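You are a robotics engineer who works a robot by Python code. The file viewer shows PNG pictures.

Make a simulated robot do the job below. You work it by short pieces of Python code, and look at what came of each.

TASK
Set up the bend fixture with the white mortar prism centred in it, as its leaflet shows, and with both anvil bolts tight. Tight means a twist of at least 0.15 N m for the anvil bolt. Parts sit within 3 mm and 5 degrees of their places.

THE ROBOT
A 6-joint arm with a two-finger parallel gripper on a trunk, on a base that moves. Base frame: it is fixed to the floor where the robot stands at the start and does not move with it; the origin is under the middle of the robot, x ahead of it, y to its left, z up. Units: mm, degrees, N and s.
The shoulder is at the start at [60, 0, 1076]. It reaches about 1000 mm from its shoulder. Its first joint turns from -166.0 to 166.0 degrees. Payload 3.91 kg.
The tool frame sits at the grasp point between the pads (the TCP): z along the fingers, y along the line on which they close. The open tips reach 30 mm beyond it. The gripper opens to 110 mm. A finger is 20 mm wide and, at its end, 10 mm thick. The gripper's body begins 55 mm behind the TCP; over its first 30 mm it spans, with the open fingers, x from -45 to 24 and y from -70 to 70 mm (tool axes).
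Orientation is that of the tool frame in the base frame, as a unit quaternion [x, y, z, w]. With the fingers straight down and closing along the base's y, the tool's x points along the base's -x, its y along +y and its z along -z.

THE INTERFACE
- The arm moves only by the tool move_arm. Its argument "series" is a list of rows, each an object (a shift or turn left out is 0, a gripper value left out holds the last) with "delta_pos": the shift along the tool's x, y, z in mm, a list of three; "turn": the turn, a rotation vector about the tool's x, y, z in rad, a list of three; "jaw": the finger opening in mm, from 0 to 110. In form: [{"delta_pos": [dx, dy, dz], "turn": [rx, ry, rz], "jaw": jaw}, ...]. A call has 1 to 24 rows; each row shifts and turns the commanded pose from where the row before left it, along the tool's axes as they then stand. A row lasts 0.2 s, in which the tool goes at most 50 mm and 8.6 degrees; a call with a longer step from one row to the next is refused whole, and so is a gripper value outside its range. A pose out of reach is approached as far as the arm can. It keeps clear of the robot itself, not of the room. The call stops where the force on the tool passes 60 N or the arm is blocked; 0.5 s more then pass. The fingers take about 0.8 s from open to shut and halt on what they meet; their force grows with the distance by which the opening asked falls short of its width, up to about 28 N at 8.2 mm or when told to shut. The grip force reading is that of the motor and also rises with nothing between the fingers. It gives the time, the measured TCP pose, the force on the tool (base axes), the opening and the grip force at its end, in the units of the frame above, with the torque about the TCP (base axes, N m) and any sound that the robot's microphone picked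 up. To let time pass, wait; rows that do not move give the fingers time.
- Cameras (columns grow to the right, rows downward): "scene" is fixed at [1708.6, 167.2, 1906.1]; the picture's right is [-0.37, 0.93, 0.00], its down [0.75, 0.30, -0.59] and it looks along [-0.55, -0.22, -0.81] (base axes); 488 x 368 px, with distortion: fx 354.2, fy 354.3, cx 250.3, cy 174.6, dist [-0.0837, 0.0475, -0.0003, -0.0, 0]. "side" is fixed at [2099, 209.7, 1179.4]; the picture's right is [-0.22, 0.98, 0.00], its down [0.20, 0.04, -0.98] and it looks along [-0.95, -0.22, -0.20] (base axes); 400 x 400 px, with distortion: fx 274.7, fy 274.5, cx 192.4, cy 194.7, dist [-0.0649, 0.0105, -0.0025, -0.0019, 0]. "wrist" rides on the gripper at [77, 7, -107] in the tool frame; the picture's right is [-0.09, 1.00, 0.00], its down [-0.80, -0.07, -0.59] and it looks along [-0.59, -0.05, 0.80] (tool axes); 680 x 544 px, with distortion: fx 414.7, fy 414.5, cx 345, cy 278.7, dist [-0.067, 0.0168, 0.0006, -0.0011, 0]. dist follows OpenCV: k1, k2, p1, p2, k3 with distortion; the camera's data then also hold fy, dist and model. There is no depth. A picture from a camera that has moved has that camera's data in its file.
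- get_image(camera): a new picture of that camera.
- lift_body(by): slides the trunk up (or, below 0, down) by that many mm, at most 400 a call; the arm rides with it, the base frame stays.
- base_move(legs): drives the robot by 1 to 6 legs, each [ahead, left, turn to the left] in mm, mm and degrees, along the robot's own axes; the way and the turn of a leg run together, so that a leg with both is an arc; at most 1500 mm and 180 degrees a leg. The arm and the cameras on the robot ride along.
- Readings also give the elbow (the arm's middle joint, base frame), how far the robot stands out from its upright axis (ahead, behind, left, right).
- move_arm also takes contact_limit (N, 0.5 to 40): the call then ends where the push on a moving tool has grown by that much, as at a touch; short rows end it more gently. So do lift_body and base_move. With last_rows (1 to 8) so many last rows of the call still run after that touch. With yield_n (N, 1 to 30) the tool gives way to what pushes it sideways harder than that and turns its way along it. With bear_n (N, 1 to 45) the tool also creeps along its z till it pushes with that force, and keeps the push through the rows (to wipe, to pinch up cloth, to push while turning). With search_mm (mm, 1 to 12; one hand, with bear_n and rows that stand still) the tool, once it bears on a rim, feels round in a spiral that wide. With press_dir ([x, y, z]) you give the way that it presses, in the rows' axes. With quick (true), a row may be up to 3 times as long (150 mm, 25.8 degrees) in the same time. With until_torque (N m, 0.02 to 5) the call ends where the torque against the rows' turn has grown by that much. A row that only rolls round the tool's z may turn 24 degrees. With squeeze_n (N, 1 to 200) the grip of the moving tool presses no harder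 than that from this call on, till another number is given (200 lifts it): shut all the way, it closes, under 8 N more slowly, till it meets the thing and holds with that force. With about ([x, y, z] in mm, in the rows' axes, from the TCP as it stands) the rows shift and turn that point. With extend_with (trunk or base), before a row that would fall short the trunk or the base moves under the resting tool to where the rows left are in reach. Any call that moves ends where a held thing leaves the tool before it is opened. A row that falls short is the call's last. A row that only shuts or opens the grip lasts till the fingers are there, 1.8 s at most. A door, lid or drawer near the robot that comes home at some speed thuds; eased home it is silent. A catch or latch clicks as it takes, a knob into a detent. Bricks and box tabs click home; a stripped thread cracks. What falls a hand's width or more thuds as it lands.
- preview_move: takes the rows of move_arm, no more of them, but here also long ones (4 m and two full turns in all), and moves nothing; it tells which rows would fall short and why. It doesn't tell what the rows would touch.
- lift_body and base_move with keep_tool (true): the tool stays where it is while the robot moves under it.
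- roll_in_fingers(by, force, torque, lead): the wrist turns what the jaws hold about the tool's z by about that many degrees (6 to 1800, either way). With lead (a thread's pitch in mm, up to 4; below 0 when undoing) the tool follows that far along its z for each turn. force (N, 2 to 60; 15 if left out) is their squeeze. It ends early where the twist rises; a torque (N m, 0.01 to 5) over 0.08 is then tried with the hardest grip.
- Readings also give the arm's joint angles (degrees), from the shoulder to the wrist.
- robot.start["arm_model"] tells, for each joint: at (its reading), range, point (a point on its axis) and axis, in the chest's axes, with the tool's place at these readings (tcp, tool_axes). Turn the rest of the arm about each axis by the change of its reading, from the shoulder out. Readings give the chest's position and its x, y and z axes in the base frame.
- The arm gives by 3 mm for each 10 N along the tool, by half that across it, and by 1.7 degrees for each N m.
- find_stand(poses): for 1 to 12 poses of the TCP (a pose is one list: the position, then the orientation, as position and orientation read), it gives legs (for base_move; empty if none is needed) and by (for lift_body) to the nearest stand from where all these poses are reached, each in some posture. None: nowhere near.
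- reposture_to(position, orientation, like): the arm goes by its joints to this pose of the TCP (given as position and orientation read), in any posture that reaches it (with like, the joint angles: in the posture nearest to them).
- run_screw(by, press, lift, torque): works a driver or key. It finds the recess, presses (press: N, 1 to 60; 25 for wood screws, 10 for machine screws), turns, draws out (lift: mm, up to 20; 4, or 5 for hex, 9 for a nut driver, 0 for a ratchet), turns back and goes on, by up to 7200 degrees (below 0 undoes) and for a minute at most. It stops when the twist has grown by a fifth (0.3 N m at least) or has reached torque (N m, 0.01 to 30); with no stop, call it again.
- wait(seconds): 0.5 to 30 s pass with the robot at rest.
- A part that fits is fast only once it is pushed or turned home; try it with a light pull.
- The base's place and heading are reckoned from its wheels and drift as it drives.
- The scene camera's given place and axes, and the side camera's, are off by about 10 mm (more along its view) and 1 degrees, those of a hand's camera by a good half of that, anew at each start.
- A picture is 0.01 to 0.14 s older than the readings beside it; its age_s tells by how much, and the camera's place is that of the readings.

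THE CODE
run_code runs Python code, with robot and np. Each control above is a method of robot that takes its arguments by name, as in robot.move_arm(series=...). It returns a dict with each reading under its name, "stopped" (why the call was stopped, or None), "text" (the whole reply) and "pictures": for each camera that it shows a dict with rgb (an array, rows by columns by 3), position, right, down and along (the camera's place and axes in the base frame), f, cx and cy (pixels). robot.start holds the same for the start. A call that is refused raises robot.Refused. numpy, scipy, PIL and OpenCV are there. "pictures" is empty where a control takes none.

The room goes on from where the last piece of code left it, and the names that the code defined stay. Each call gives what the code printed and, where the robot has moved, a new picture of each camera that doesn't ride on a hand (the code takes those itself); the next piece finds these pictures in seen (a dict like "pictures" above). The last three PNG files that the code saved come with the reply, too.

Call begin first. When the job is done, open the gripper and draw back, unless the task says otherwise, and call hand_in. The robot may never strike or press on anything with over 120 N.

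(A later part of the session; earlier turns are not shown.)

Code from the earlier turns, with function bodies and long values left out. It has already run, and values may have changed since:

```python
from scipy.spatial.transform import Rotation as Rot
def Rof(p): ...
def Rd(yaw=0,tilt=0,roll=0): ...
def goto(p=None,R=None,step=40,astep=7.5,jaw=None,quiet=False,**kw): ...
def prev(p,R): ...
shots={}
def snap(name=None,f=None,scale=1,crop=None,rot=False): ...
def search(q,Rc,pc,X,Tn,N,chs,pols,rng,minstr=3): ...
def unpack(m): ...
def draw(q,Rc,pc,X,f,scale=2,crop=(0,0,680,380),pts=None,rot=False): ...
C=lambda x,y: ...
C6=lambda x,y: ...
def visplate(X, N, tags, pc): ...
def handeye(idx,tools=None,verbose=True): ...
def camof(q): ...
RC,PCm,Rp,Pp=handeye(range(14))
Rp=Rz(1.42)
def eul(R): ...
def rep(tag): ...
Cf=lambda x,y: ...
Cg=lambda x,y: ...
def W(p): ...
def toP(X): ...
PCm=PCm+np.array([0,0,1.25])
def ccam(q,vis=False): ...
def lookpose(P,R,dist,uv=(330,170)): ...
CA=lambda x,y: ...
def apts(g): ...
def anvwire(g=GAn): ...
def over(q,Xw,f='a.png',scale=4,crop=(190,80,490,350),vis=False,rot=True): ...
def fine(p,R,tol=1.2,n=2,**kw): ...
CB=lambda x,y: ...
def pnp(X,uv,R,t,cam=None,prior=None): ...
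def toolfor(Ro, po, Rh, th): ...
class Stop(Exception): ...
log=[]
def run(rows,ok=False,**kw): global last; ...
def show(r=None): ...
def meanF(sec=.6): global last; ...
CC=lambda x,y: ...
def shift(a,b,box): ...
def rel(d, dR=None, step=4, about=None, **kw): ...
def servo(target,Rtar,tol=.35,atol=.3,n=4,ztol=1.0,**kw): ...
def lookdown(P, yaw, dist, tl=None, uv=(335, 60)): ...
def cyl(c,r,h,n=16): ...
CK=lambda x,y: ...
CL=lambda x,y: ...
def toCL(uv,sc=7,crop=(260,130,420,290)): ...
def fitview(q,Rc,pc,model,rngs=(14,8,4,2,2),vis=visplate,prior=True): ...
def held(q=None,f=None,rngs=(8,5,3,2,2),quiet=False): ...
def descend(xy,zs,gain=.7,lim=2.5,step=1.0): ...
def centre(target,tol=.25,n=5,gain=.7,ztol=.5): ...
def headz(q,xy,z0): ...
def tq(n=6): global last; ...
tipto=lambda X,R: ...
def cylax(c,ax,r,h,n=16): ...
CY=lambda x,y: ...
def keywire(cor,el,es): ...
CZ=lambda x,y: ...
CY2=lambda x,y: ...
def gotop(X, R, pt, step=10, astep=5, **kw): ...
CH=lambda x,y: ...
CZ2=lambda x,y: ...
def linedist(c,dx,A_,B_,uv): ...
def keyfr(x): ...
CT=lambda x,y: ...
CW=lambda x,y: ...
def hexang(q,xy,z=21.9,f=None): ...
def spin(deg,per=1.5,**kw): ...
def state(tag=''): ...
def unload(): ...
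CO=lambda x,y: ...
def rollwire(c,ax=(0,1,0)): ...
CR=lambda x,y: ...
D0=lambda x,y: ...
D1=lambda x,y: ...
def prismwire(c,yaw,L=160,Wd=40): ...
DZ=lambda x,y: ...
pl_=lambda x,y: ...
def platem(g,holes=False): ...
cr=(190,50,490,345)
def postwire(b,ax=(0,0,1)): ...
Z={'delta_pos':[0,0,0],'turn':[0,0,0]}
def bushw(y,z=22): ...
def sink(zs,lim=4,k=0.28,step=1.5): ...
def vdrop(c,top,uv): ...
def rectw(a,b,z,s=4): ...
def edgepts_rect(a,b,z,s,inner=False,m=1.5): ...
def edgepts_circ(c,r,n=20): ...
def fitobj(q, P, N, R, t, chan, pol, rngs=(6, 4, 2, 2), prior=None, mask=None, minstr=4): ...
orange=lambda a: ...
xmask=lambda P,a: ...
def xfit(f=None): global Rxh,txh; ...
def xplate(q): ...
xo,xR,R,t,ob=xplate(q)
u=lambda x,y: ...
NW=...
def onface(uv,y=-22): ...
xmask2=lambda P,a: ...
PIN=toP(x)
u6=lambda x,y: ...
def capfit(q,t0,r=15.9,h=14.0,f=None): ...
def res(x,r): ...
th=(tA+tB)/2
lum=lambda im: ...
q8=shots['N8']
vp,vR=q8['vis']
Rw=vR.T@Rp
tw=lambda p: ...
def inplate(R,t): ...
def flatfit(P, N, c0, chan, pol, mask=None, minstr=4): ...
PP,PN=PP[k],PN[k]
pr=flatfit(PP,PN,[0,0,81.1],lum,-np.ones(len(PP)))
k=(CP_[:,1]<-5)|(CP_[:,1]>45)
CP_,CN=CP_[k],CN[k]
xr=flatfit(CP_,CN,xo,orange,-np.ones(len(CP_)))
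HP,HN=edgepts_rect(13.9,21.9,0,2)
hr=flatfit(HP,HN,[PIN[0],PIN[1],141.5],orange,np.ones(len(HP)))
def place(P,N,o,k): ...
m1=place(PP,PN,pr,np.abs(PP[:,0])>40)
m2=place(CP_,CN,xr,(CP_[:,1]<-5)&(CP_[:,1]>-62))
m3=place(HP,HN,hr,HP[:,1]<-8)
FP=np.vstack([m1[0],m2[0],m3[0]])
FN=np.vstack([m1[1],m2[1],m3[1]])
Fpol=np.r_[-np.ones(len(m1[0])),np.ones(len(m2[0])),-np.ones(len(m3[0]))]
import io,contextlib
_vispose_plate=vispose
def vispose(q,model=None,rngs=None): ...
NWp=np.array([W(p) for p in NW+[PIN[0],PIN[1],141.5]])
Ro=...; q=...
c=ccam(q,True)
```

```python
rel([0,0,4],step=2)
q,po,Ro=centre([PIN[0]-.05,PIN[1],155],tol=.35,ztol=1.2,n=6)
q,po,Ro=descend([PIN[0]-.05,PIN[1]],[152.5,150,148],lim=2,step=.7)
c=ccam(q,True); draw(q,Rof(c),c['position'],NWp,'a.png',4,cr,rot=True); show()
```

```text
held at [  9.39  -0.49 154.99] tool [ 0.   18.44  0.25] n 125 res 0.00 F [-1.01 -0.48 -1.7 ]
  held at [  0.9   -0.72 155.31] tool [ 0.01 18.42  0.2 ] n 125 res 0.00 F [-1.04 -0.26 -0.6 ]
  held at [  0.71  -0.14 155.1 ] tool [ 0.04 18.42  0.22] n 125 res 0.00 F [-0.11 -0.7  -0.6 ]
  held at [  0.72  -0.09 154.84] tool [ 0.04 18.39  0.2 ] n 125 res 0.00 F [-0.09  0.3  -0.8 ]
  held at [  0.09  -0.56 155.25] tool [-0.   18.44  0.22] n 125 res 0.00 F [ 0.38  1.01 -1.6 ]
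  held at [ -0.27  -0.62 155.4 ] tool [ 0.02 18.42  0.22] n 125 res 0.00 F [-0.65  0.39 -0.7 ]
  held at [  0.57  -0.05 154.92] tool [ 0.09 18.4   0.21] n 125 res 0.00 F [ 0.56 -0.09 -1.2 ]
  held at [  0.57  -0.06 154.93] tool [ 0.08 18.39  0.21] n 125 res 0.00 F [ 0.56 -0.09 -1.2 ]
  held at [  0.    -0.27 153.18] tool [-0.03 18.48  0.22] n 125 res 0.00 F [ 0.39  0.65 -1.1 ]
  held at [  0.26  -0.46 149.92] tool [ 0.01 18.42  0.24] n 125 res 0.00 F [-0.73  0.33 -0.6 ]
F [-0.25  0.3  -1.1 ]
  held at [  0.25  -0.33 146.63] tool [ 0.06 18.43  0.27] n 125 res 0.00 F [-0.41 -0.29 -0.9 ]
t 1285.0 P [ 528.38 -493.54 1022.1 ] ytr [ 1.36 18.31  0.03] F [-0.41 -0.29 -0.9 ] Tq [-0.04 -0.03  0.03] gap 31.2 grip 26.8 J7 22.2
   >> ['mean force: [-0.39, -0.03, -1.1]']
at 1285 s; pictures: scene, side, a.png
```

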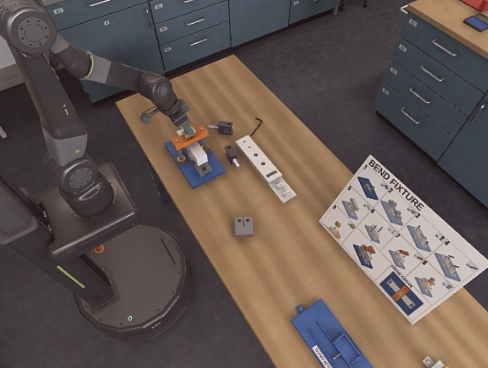

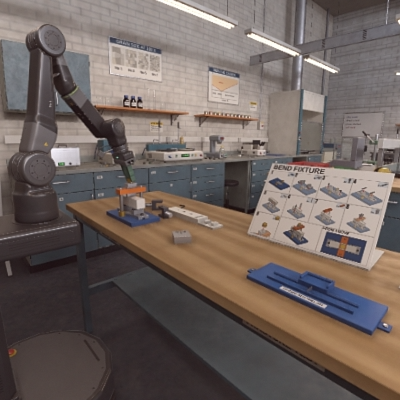

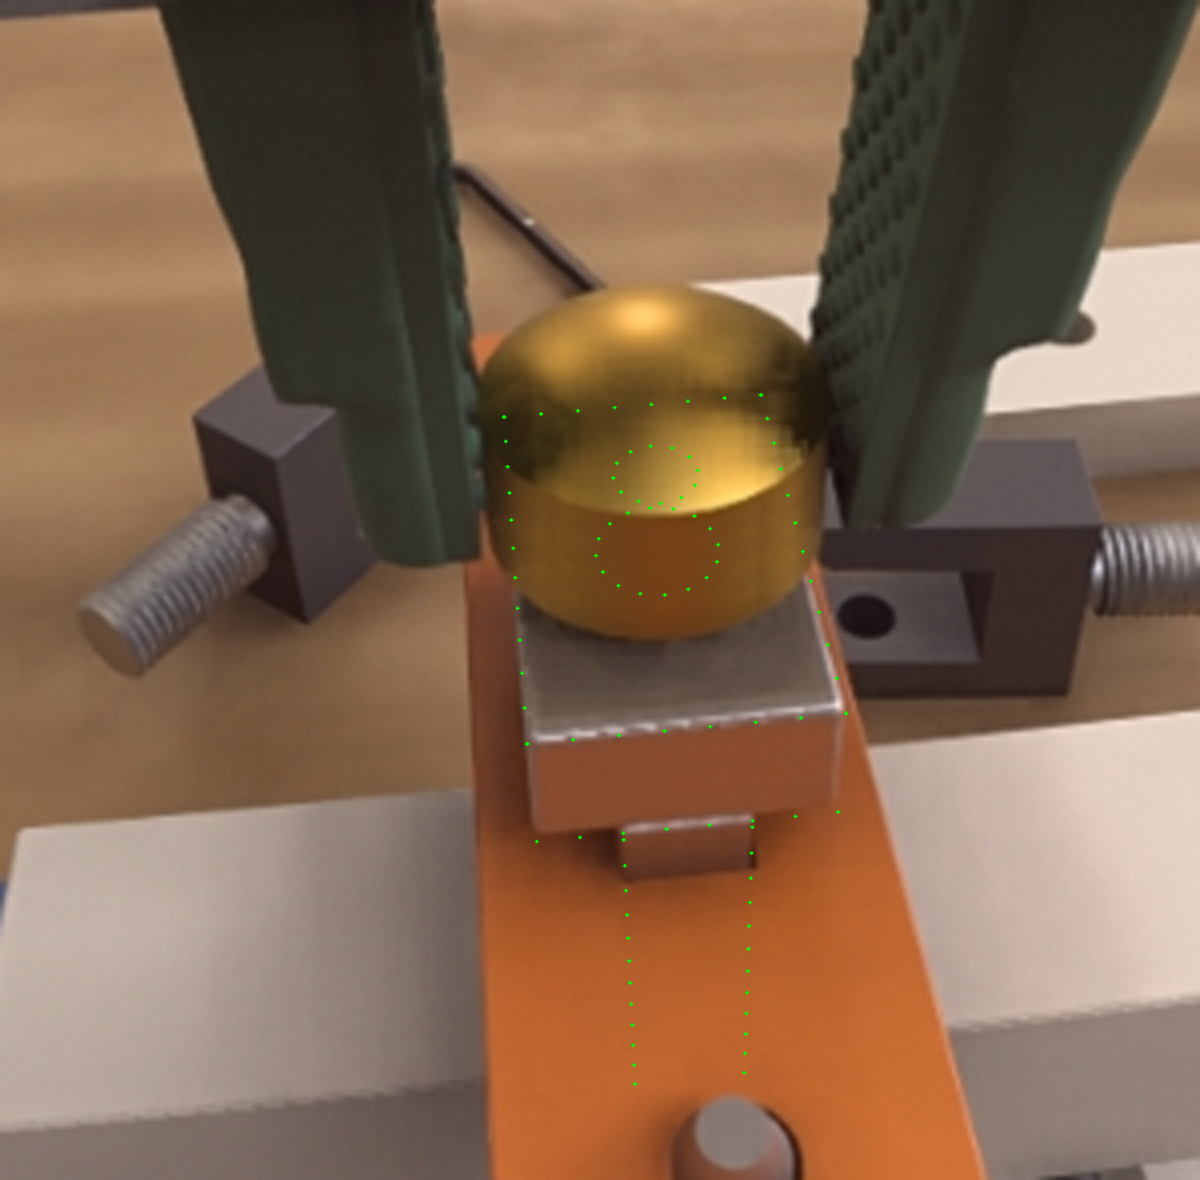

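```python
q,po,Ro=descend([PIN[0]-.1,PIN[1]],[144,142.5,140],lim=2.5,step=.6)
c=ccam(q,True); draw(q,Rof(c),c['position'],NWp,'a.png',4,cr,rot=True); show()
```

```text
held at [  0.25  -0.34 146.61] tool [ 0.07 18.46  0.27] n 125 res 0.00 F [-0.41 -0.29 -0.9 ]
  held at [  0.09  -0.12 144.93] tool [ 0.02 18.42  0.26] n 125 res 0.00 F [ 0.04  1.14 -0.9 ]
  held at [  0.2    0.06 142.63] tool [-0.02 18.46  0.27] n 124 res 0.00 F [ 0.4  -0.21 -0.9 ]
touch: stopped in row 3: the force on the tool changed by as much a
F [-0.44  0.09 -1.5 ]
  held at [  0.76  -0.29 142.18] tool [ 0.03 18.48  0.19] n 123 res 0.00 F [-0.31 -0.59 -0.5 ]
t 1289.4 P [ 528.94 -493.63 1017.6 ] ytr [ 1.36 18.31  0.03] F [-0.31 -0.59 -0.5 ] Tq [-0.01  0.02 -0.01] gap 31.2 grip 27.0 J7 22.3
   >> ['mean force: [-0.33, -0.3, -1.5]']
at 1289 s; pictures: scene, side, a.png
```

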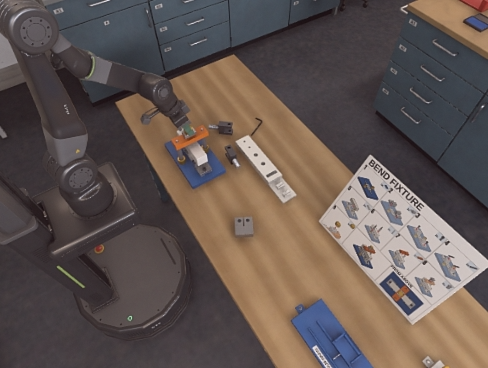

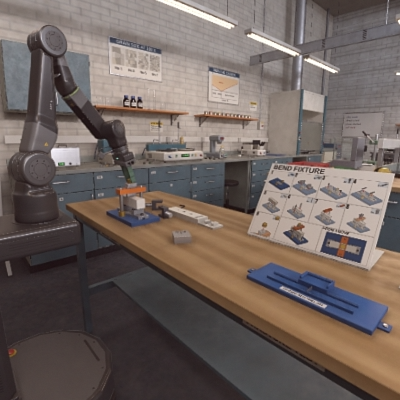

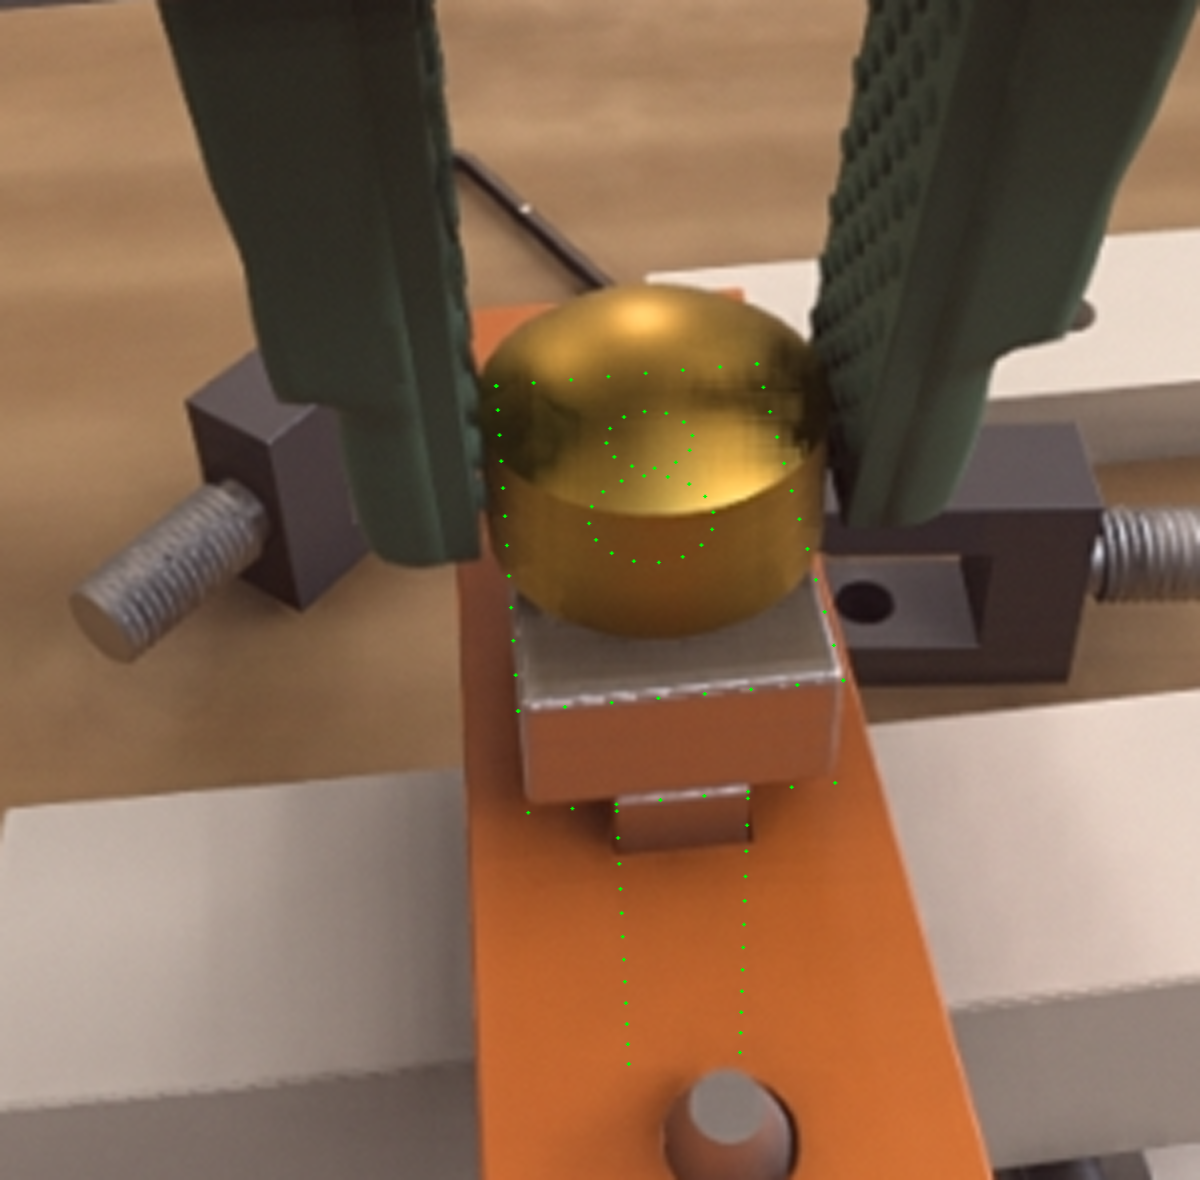

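```python
run([dict(Z,jaw=37)]); run([dict(Z,jaw=56)]); show()
rel([0,-8,45],step=6,contact_limit=4); run([dict(Z,jaw=110)])
vispose=_vispose_plate
goto(W([0,-5,240]),Rd(1.4,0),step=15)
q=snap('V0','a.png',3,(100,0,580,345),rot=True)
goto(W([70,0,245]),Rd(91.4,10)); goto(W([140,-3,180]),Rd(91.4,42),step=15)
q=snap('V1','b.png',4,(190,30,490,345),rot=True)
```

```text
t 1291.0 P [ 529.16 -493.59 1016.2 ] ytr [ 1.   18.09  0.02] F [-1.13 -0.32  1.  ] Tq [0.   0.01 0.03] gap 56.2 grip 0.0 J7 22.8
   >> ['mean force: [0.01, 0.04, 0.35]']
t 1295.3 P [ 527.96 -492.61 1082.4 ] ytr [1.56 0.22 0.07] F [0.23 0.54 0.1 ] Tq [ 0.01 -0.01  0.  ] gap 109.5 grip 0.0 J7 11.5
t 1298.4 P [ 599.41 -483.37 1084.9 ] ytr [91.02 10.01  0.08] F [0.72 0.03 0.8 ] Tq [-0.04 -0.   -0.03] gap 109.5 grip 0.0 J7 -98.7
t 1300.3 P [ 670.78 -486.66 1020.9 ] ytr [91.68 41.72 -0.08] F [ 0.12 -0.16 -1.2 ] Tq [-0.01 -0.01  0.03] gap 109.5 grip 0.0 J7 -132.6
at 1300 s; pictures: scene, side, a.png, b.png
```

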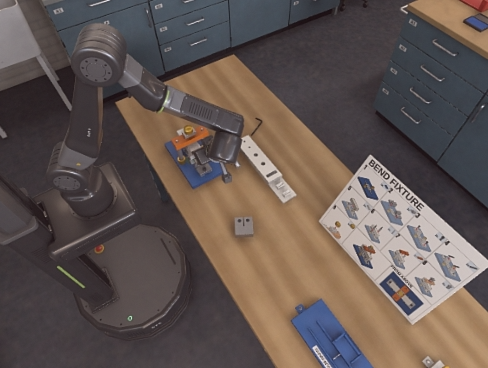

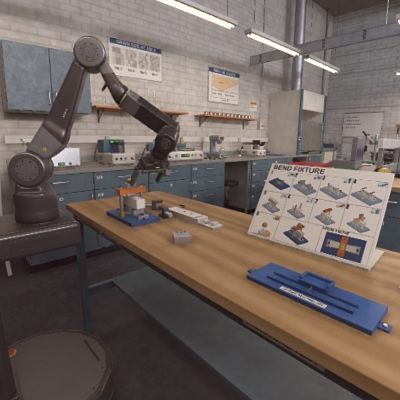

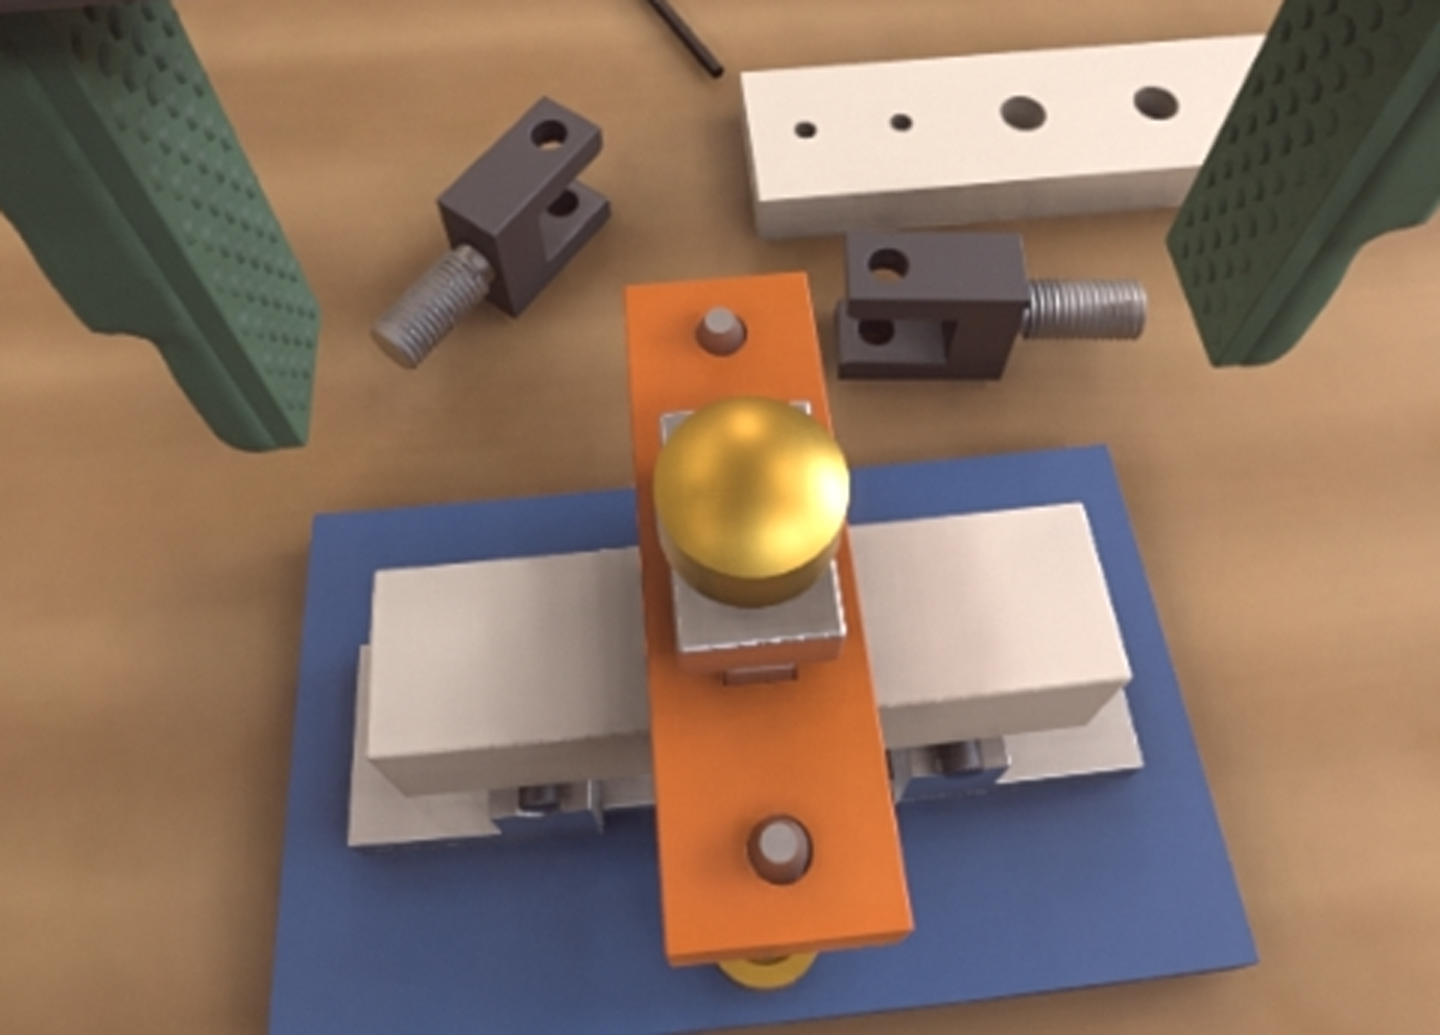

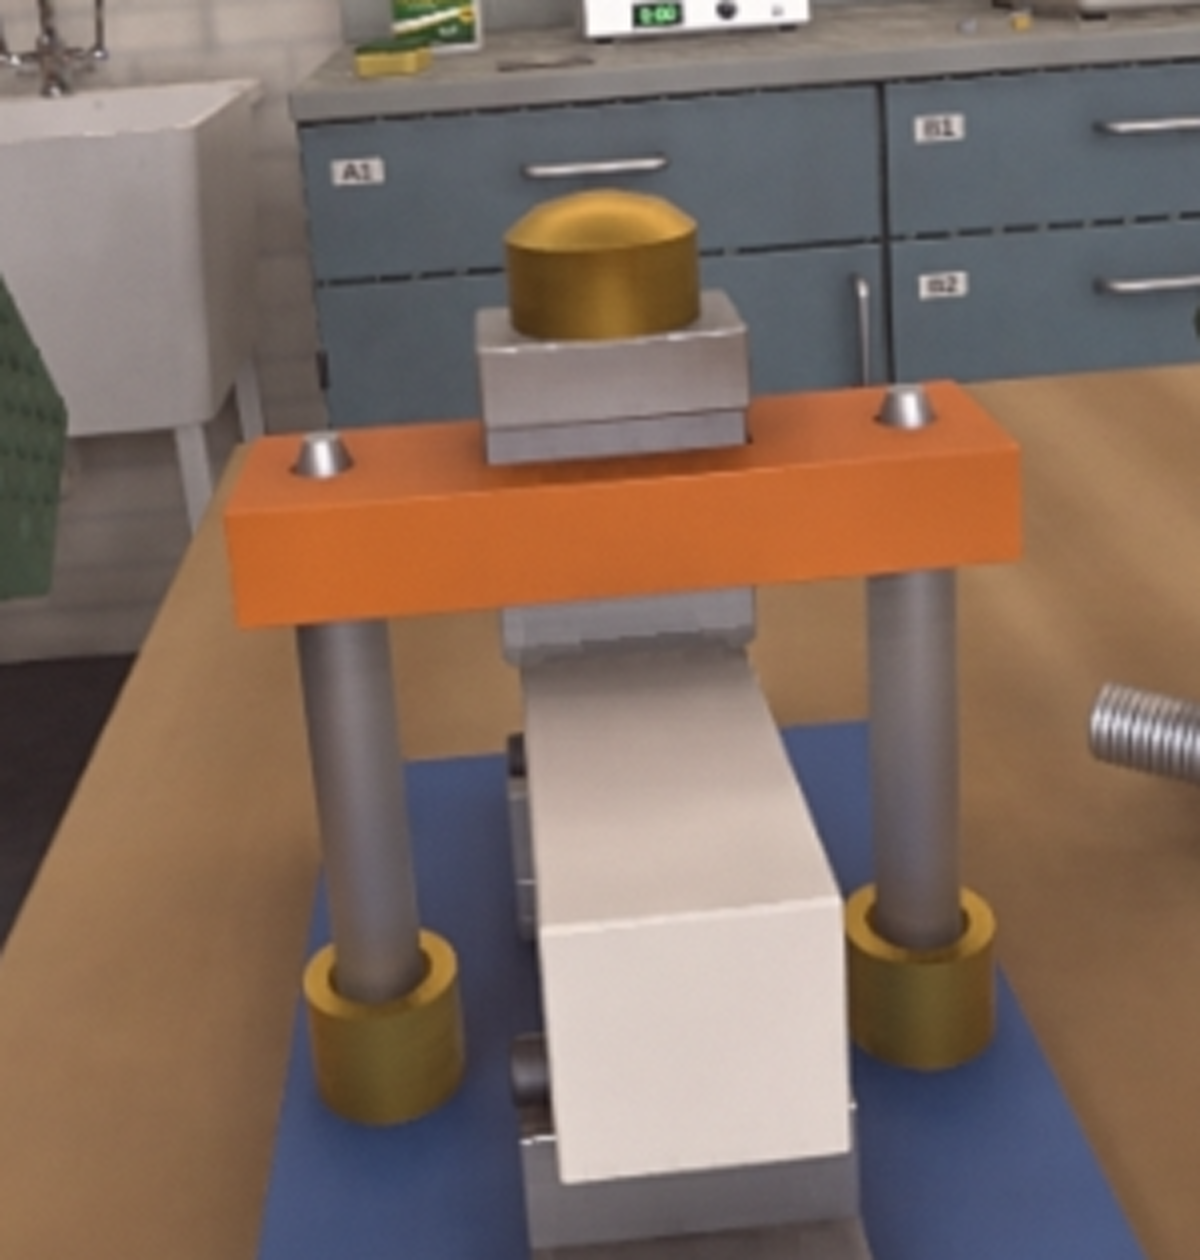

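```python
q8=shots['V0']; vp,vR=vispose(q8); Rw=vR.T@Rp; print('plate fit',q8['fit'][4].sum(),q8['fit'][5])
pr=flatfit(PP,PN,[0,0,81.1],lum,-np.ones(len(PP)))
xr=flatfit(CP_,CN,xo,orange,-np.ones(len(CP_)))
over(q8,np.array([W(p) for p in np.vstack([cyl((0,0,141.5),15.9,[0,14.8],36),rectw(80,20,81.1,8)])]),'a.png',3,(100,0,580,345),vis=True)
goto(W([160,0,240]),Rd(91.4,15)); goto([800,-470,1080],Rd(10,10))
R=Rd(-25,32); p=np.array([1020,-400,1010]); prev(p,R); goto(p,R,step=25)
q=snap('L9','b.png',2,rot=True)
```

```text
plate fit 77 0.07160166537401545
  fit n 70 res 0.26 t [ -5.26  -0.54 160.22] rot [ 0.12  0.23 -0.37]
  fit n 70 res 0.26 t [ -5.26  -0.53 160.23] rot [ 0.11  0.24 -0.37]
  fit n 70 res 0.26 t [ -5.27  -0.53 160.24] rot [ 0.11  0.24 -0.36]
   -> [-0.25  0.44 81.08] [-0.01 -0.    0.48]
  fit n 71 res 0.09 t [ -5.24  -0.85 121.88] rot [0.11 0.23 0.2 ]
  fit n 71 res 0.10 t [ -5.23  -0.85 121.88] rot [0.11 0.23 0.19]
  fit n 71 res 0.09 t [ -5.24  -0.85 121.88] rot [0.11 0.23 0.19]
   -> [  0.14   0.26 119.44] [-0.    0.   -0.07]
t 1302.2 P [ 689.   -483.35 1080.6 ] ytr [91.33 15.38  0.1 ] F [-0.69  0.61 -0.1 ] Tq [ 0.03  0.03 -0.01] gap 109.5 grip 0.0 J7 -114.8
t 1304.9 P [ 798.81 -468.45 1080.5 ] ytr [ 9.77 10.02 -0.03] F [-0.27 -0.32 -0.1 ] Tq [ 0.02  0.03 -0.03] gap 109.5 grip 0.0 J7 -39.3
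every row is in reach
t 1307.9 P [1020.11 -399.17 1010.3 ] ytr [-24.98  31.9    0.03] F [-0.24 -0.18  0.5 ] Tq [-0.01 -0.01 -0.01] gap 109.5 grip 0.0 J7 -28.6
at 1308 s; pictures: scene, side, a.png, b.png
```

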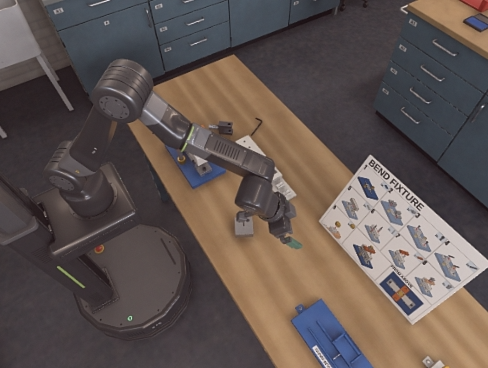

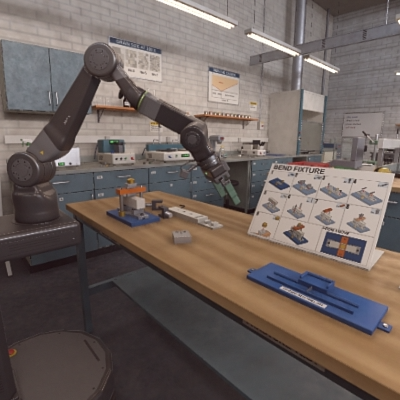

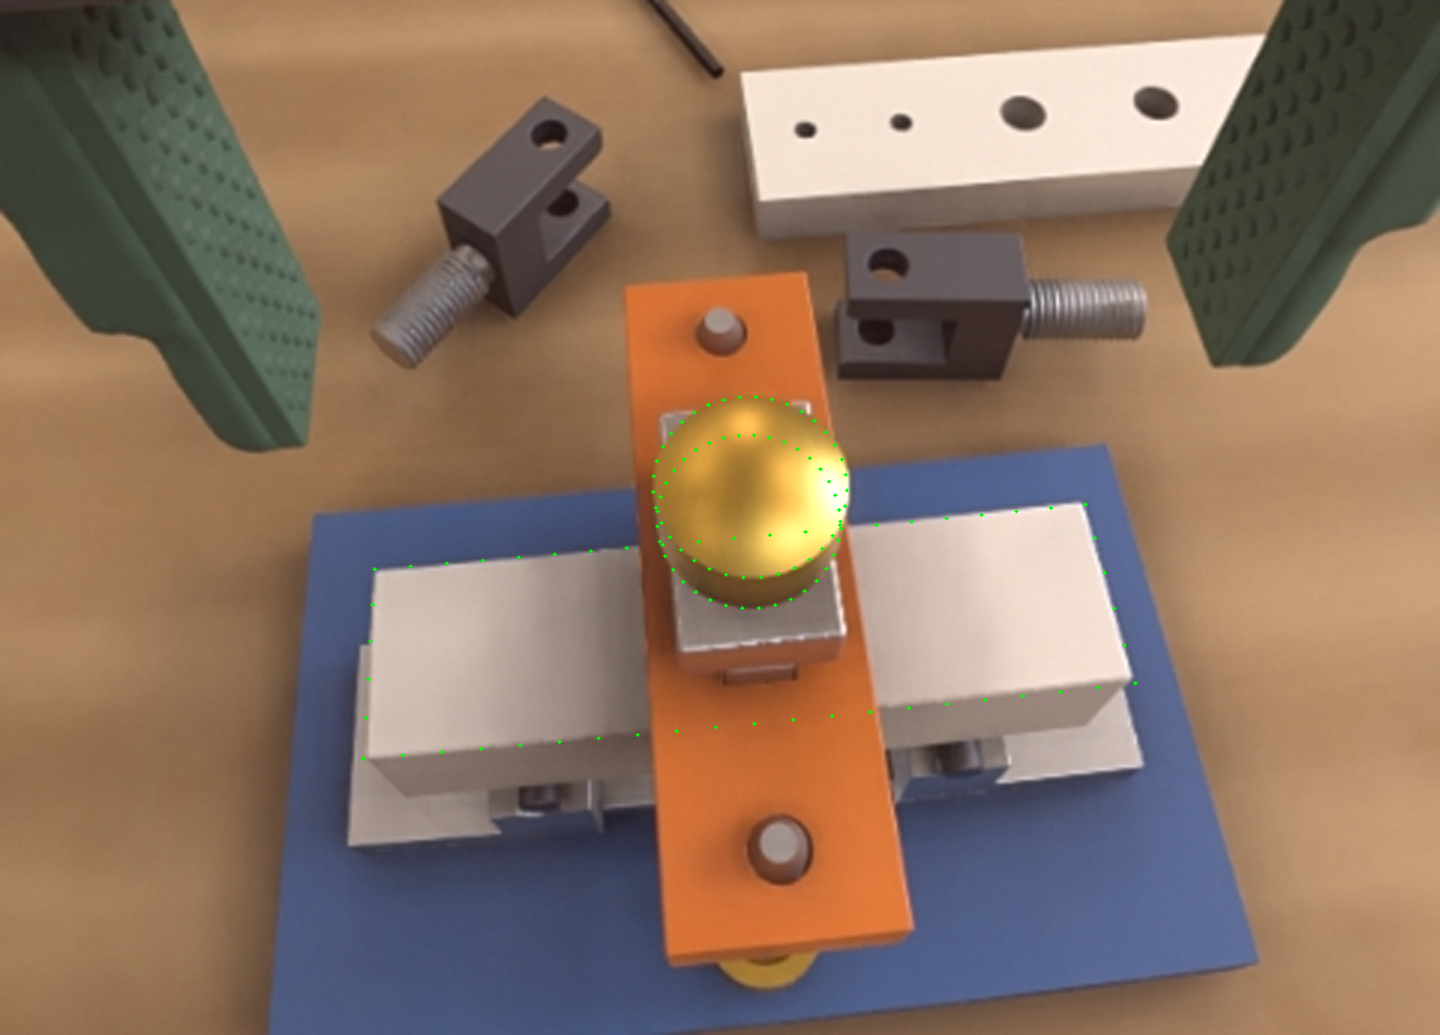

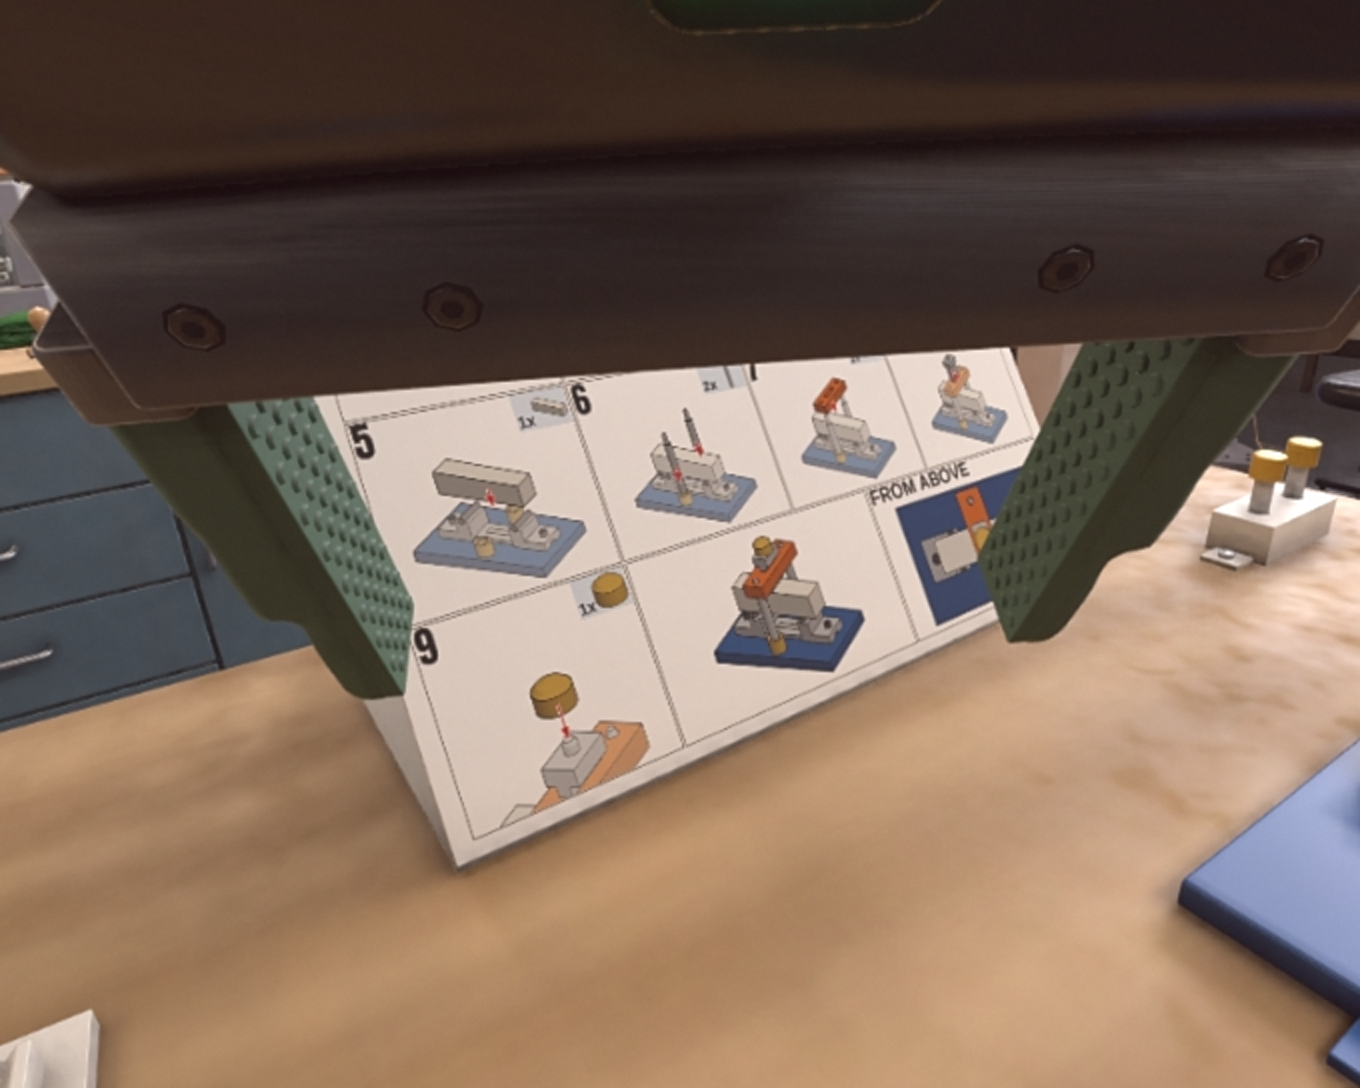

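```python
goto([920,-520,1130],Rd(-10,5),step=25)
R=Rd(60,22); p=np.array([800,-600,1130]); prev(p,R); goto(p,R,step=25)
last=robot.wait(seconds=4); show()
q=snap('F','a.png',2,rot=True)
print([l for t in log[-400:] for l in t.split('\n') if any(k in l for k in ('thud','crack','heard'))][-5:])
```

```text
t 1310.1 P [ 920.18 -522.58 1129.3 ] ytr [-9.8   5.13 -0.08] F [-1.07 -0.4   0.8 ] Tq [-0.04 -0.    0.  ] gap 109.5 grip 0.1 J7 -31.1
every row is in reach
t 1312.6 P [ 798.66 -599.77 1131.8 ] ytr [59.91 22.25 -0.14] F [ 0.66  0.11 -0.6 ] Tq [ 0.02  0.02 -0.02] gap 109.5 grip 0.1 J7 -109.9
t 1316.6 P [ 799.48 -600.9  1131.8 ] ytr [59.91 22.25 -0.14] F [ 0.65 -0.39  0.1 ] Tq [-0.04 -0.   -0.02] gap 109.5 grip 0.1 J7 -110.1
   >> ['mean force: [0.08, 0.07, 0.09]']
[]
at 1317 s; pictures: scene, side, a.png
```

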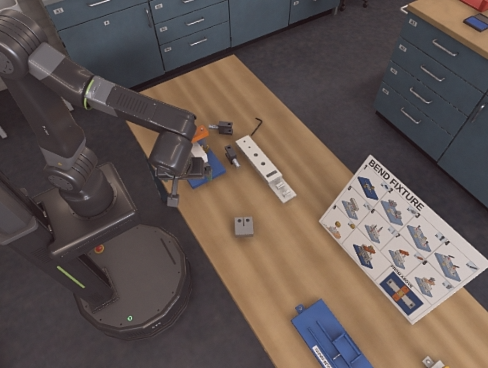

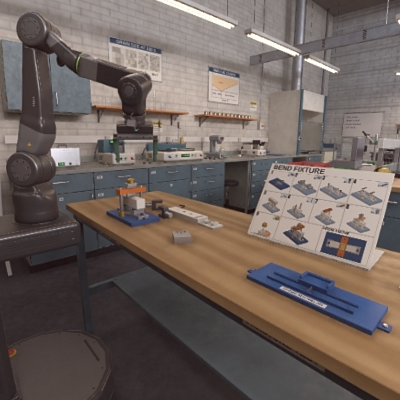

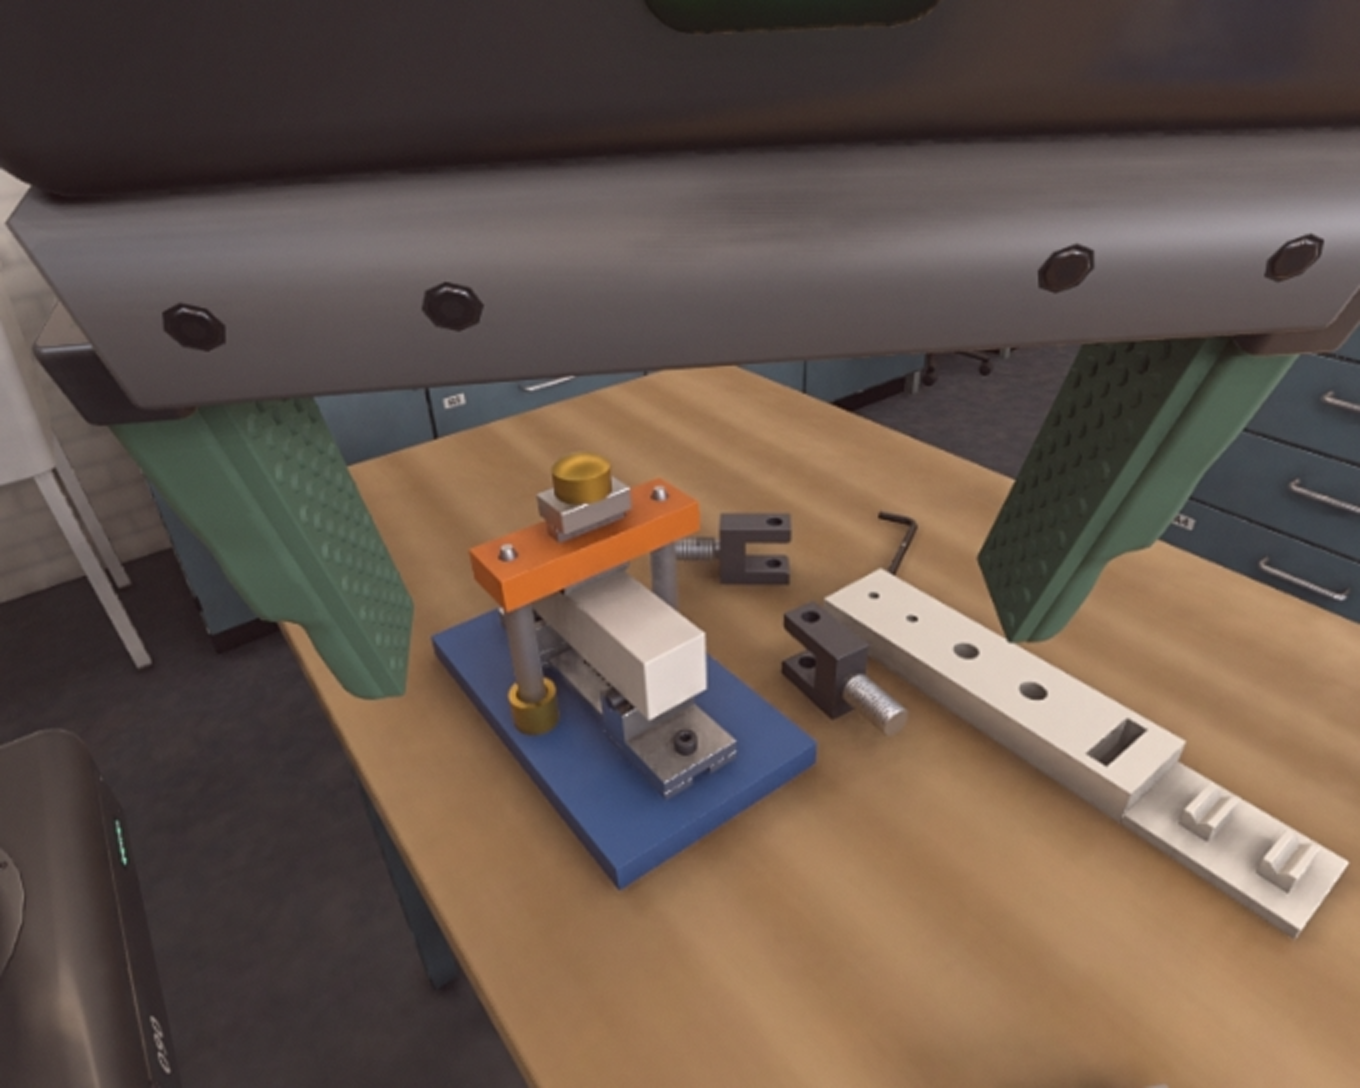

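Request:
hand_in()

```text
Handed in.
```

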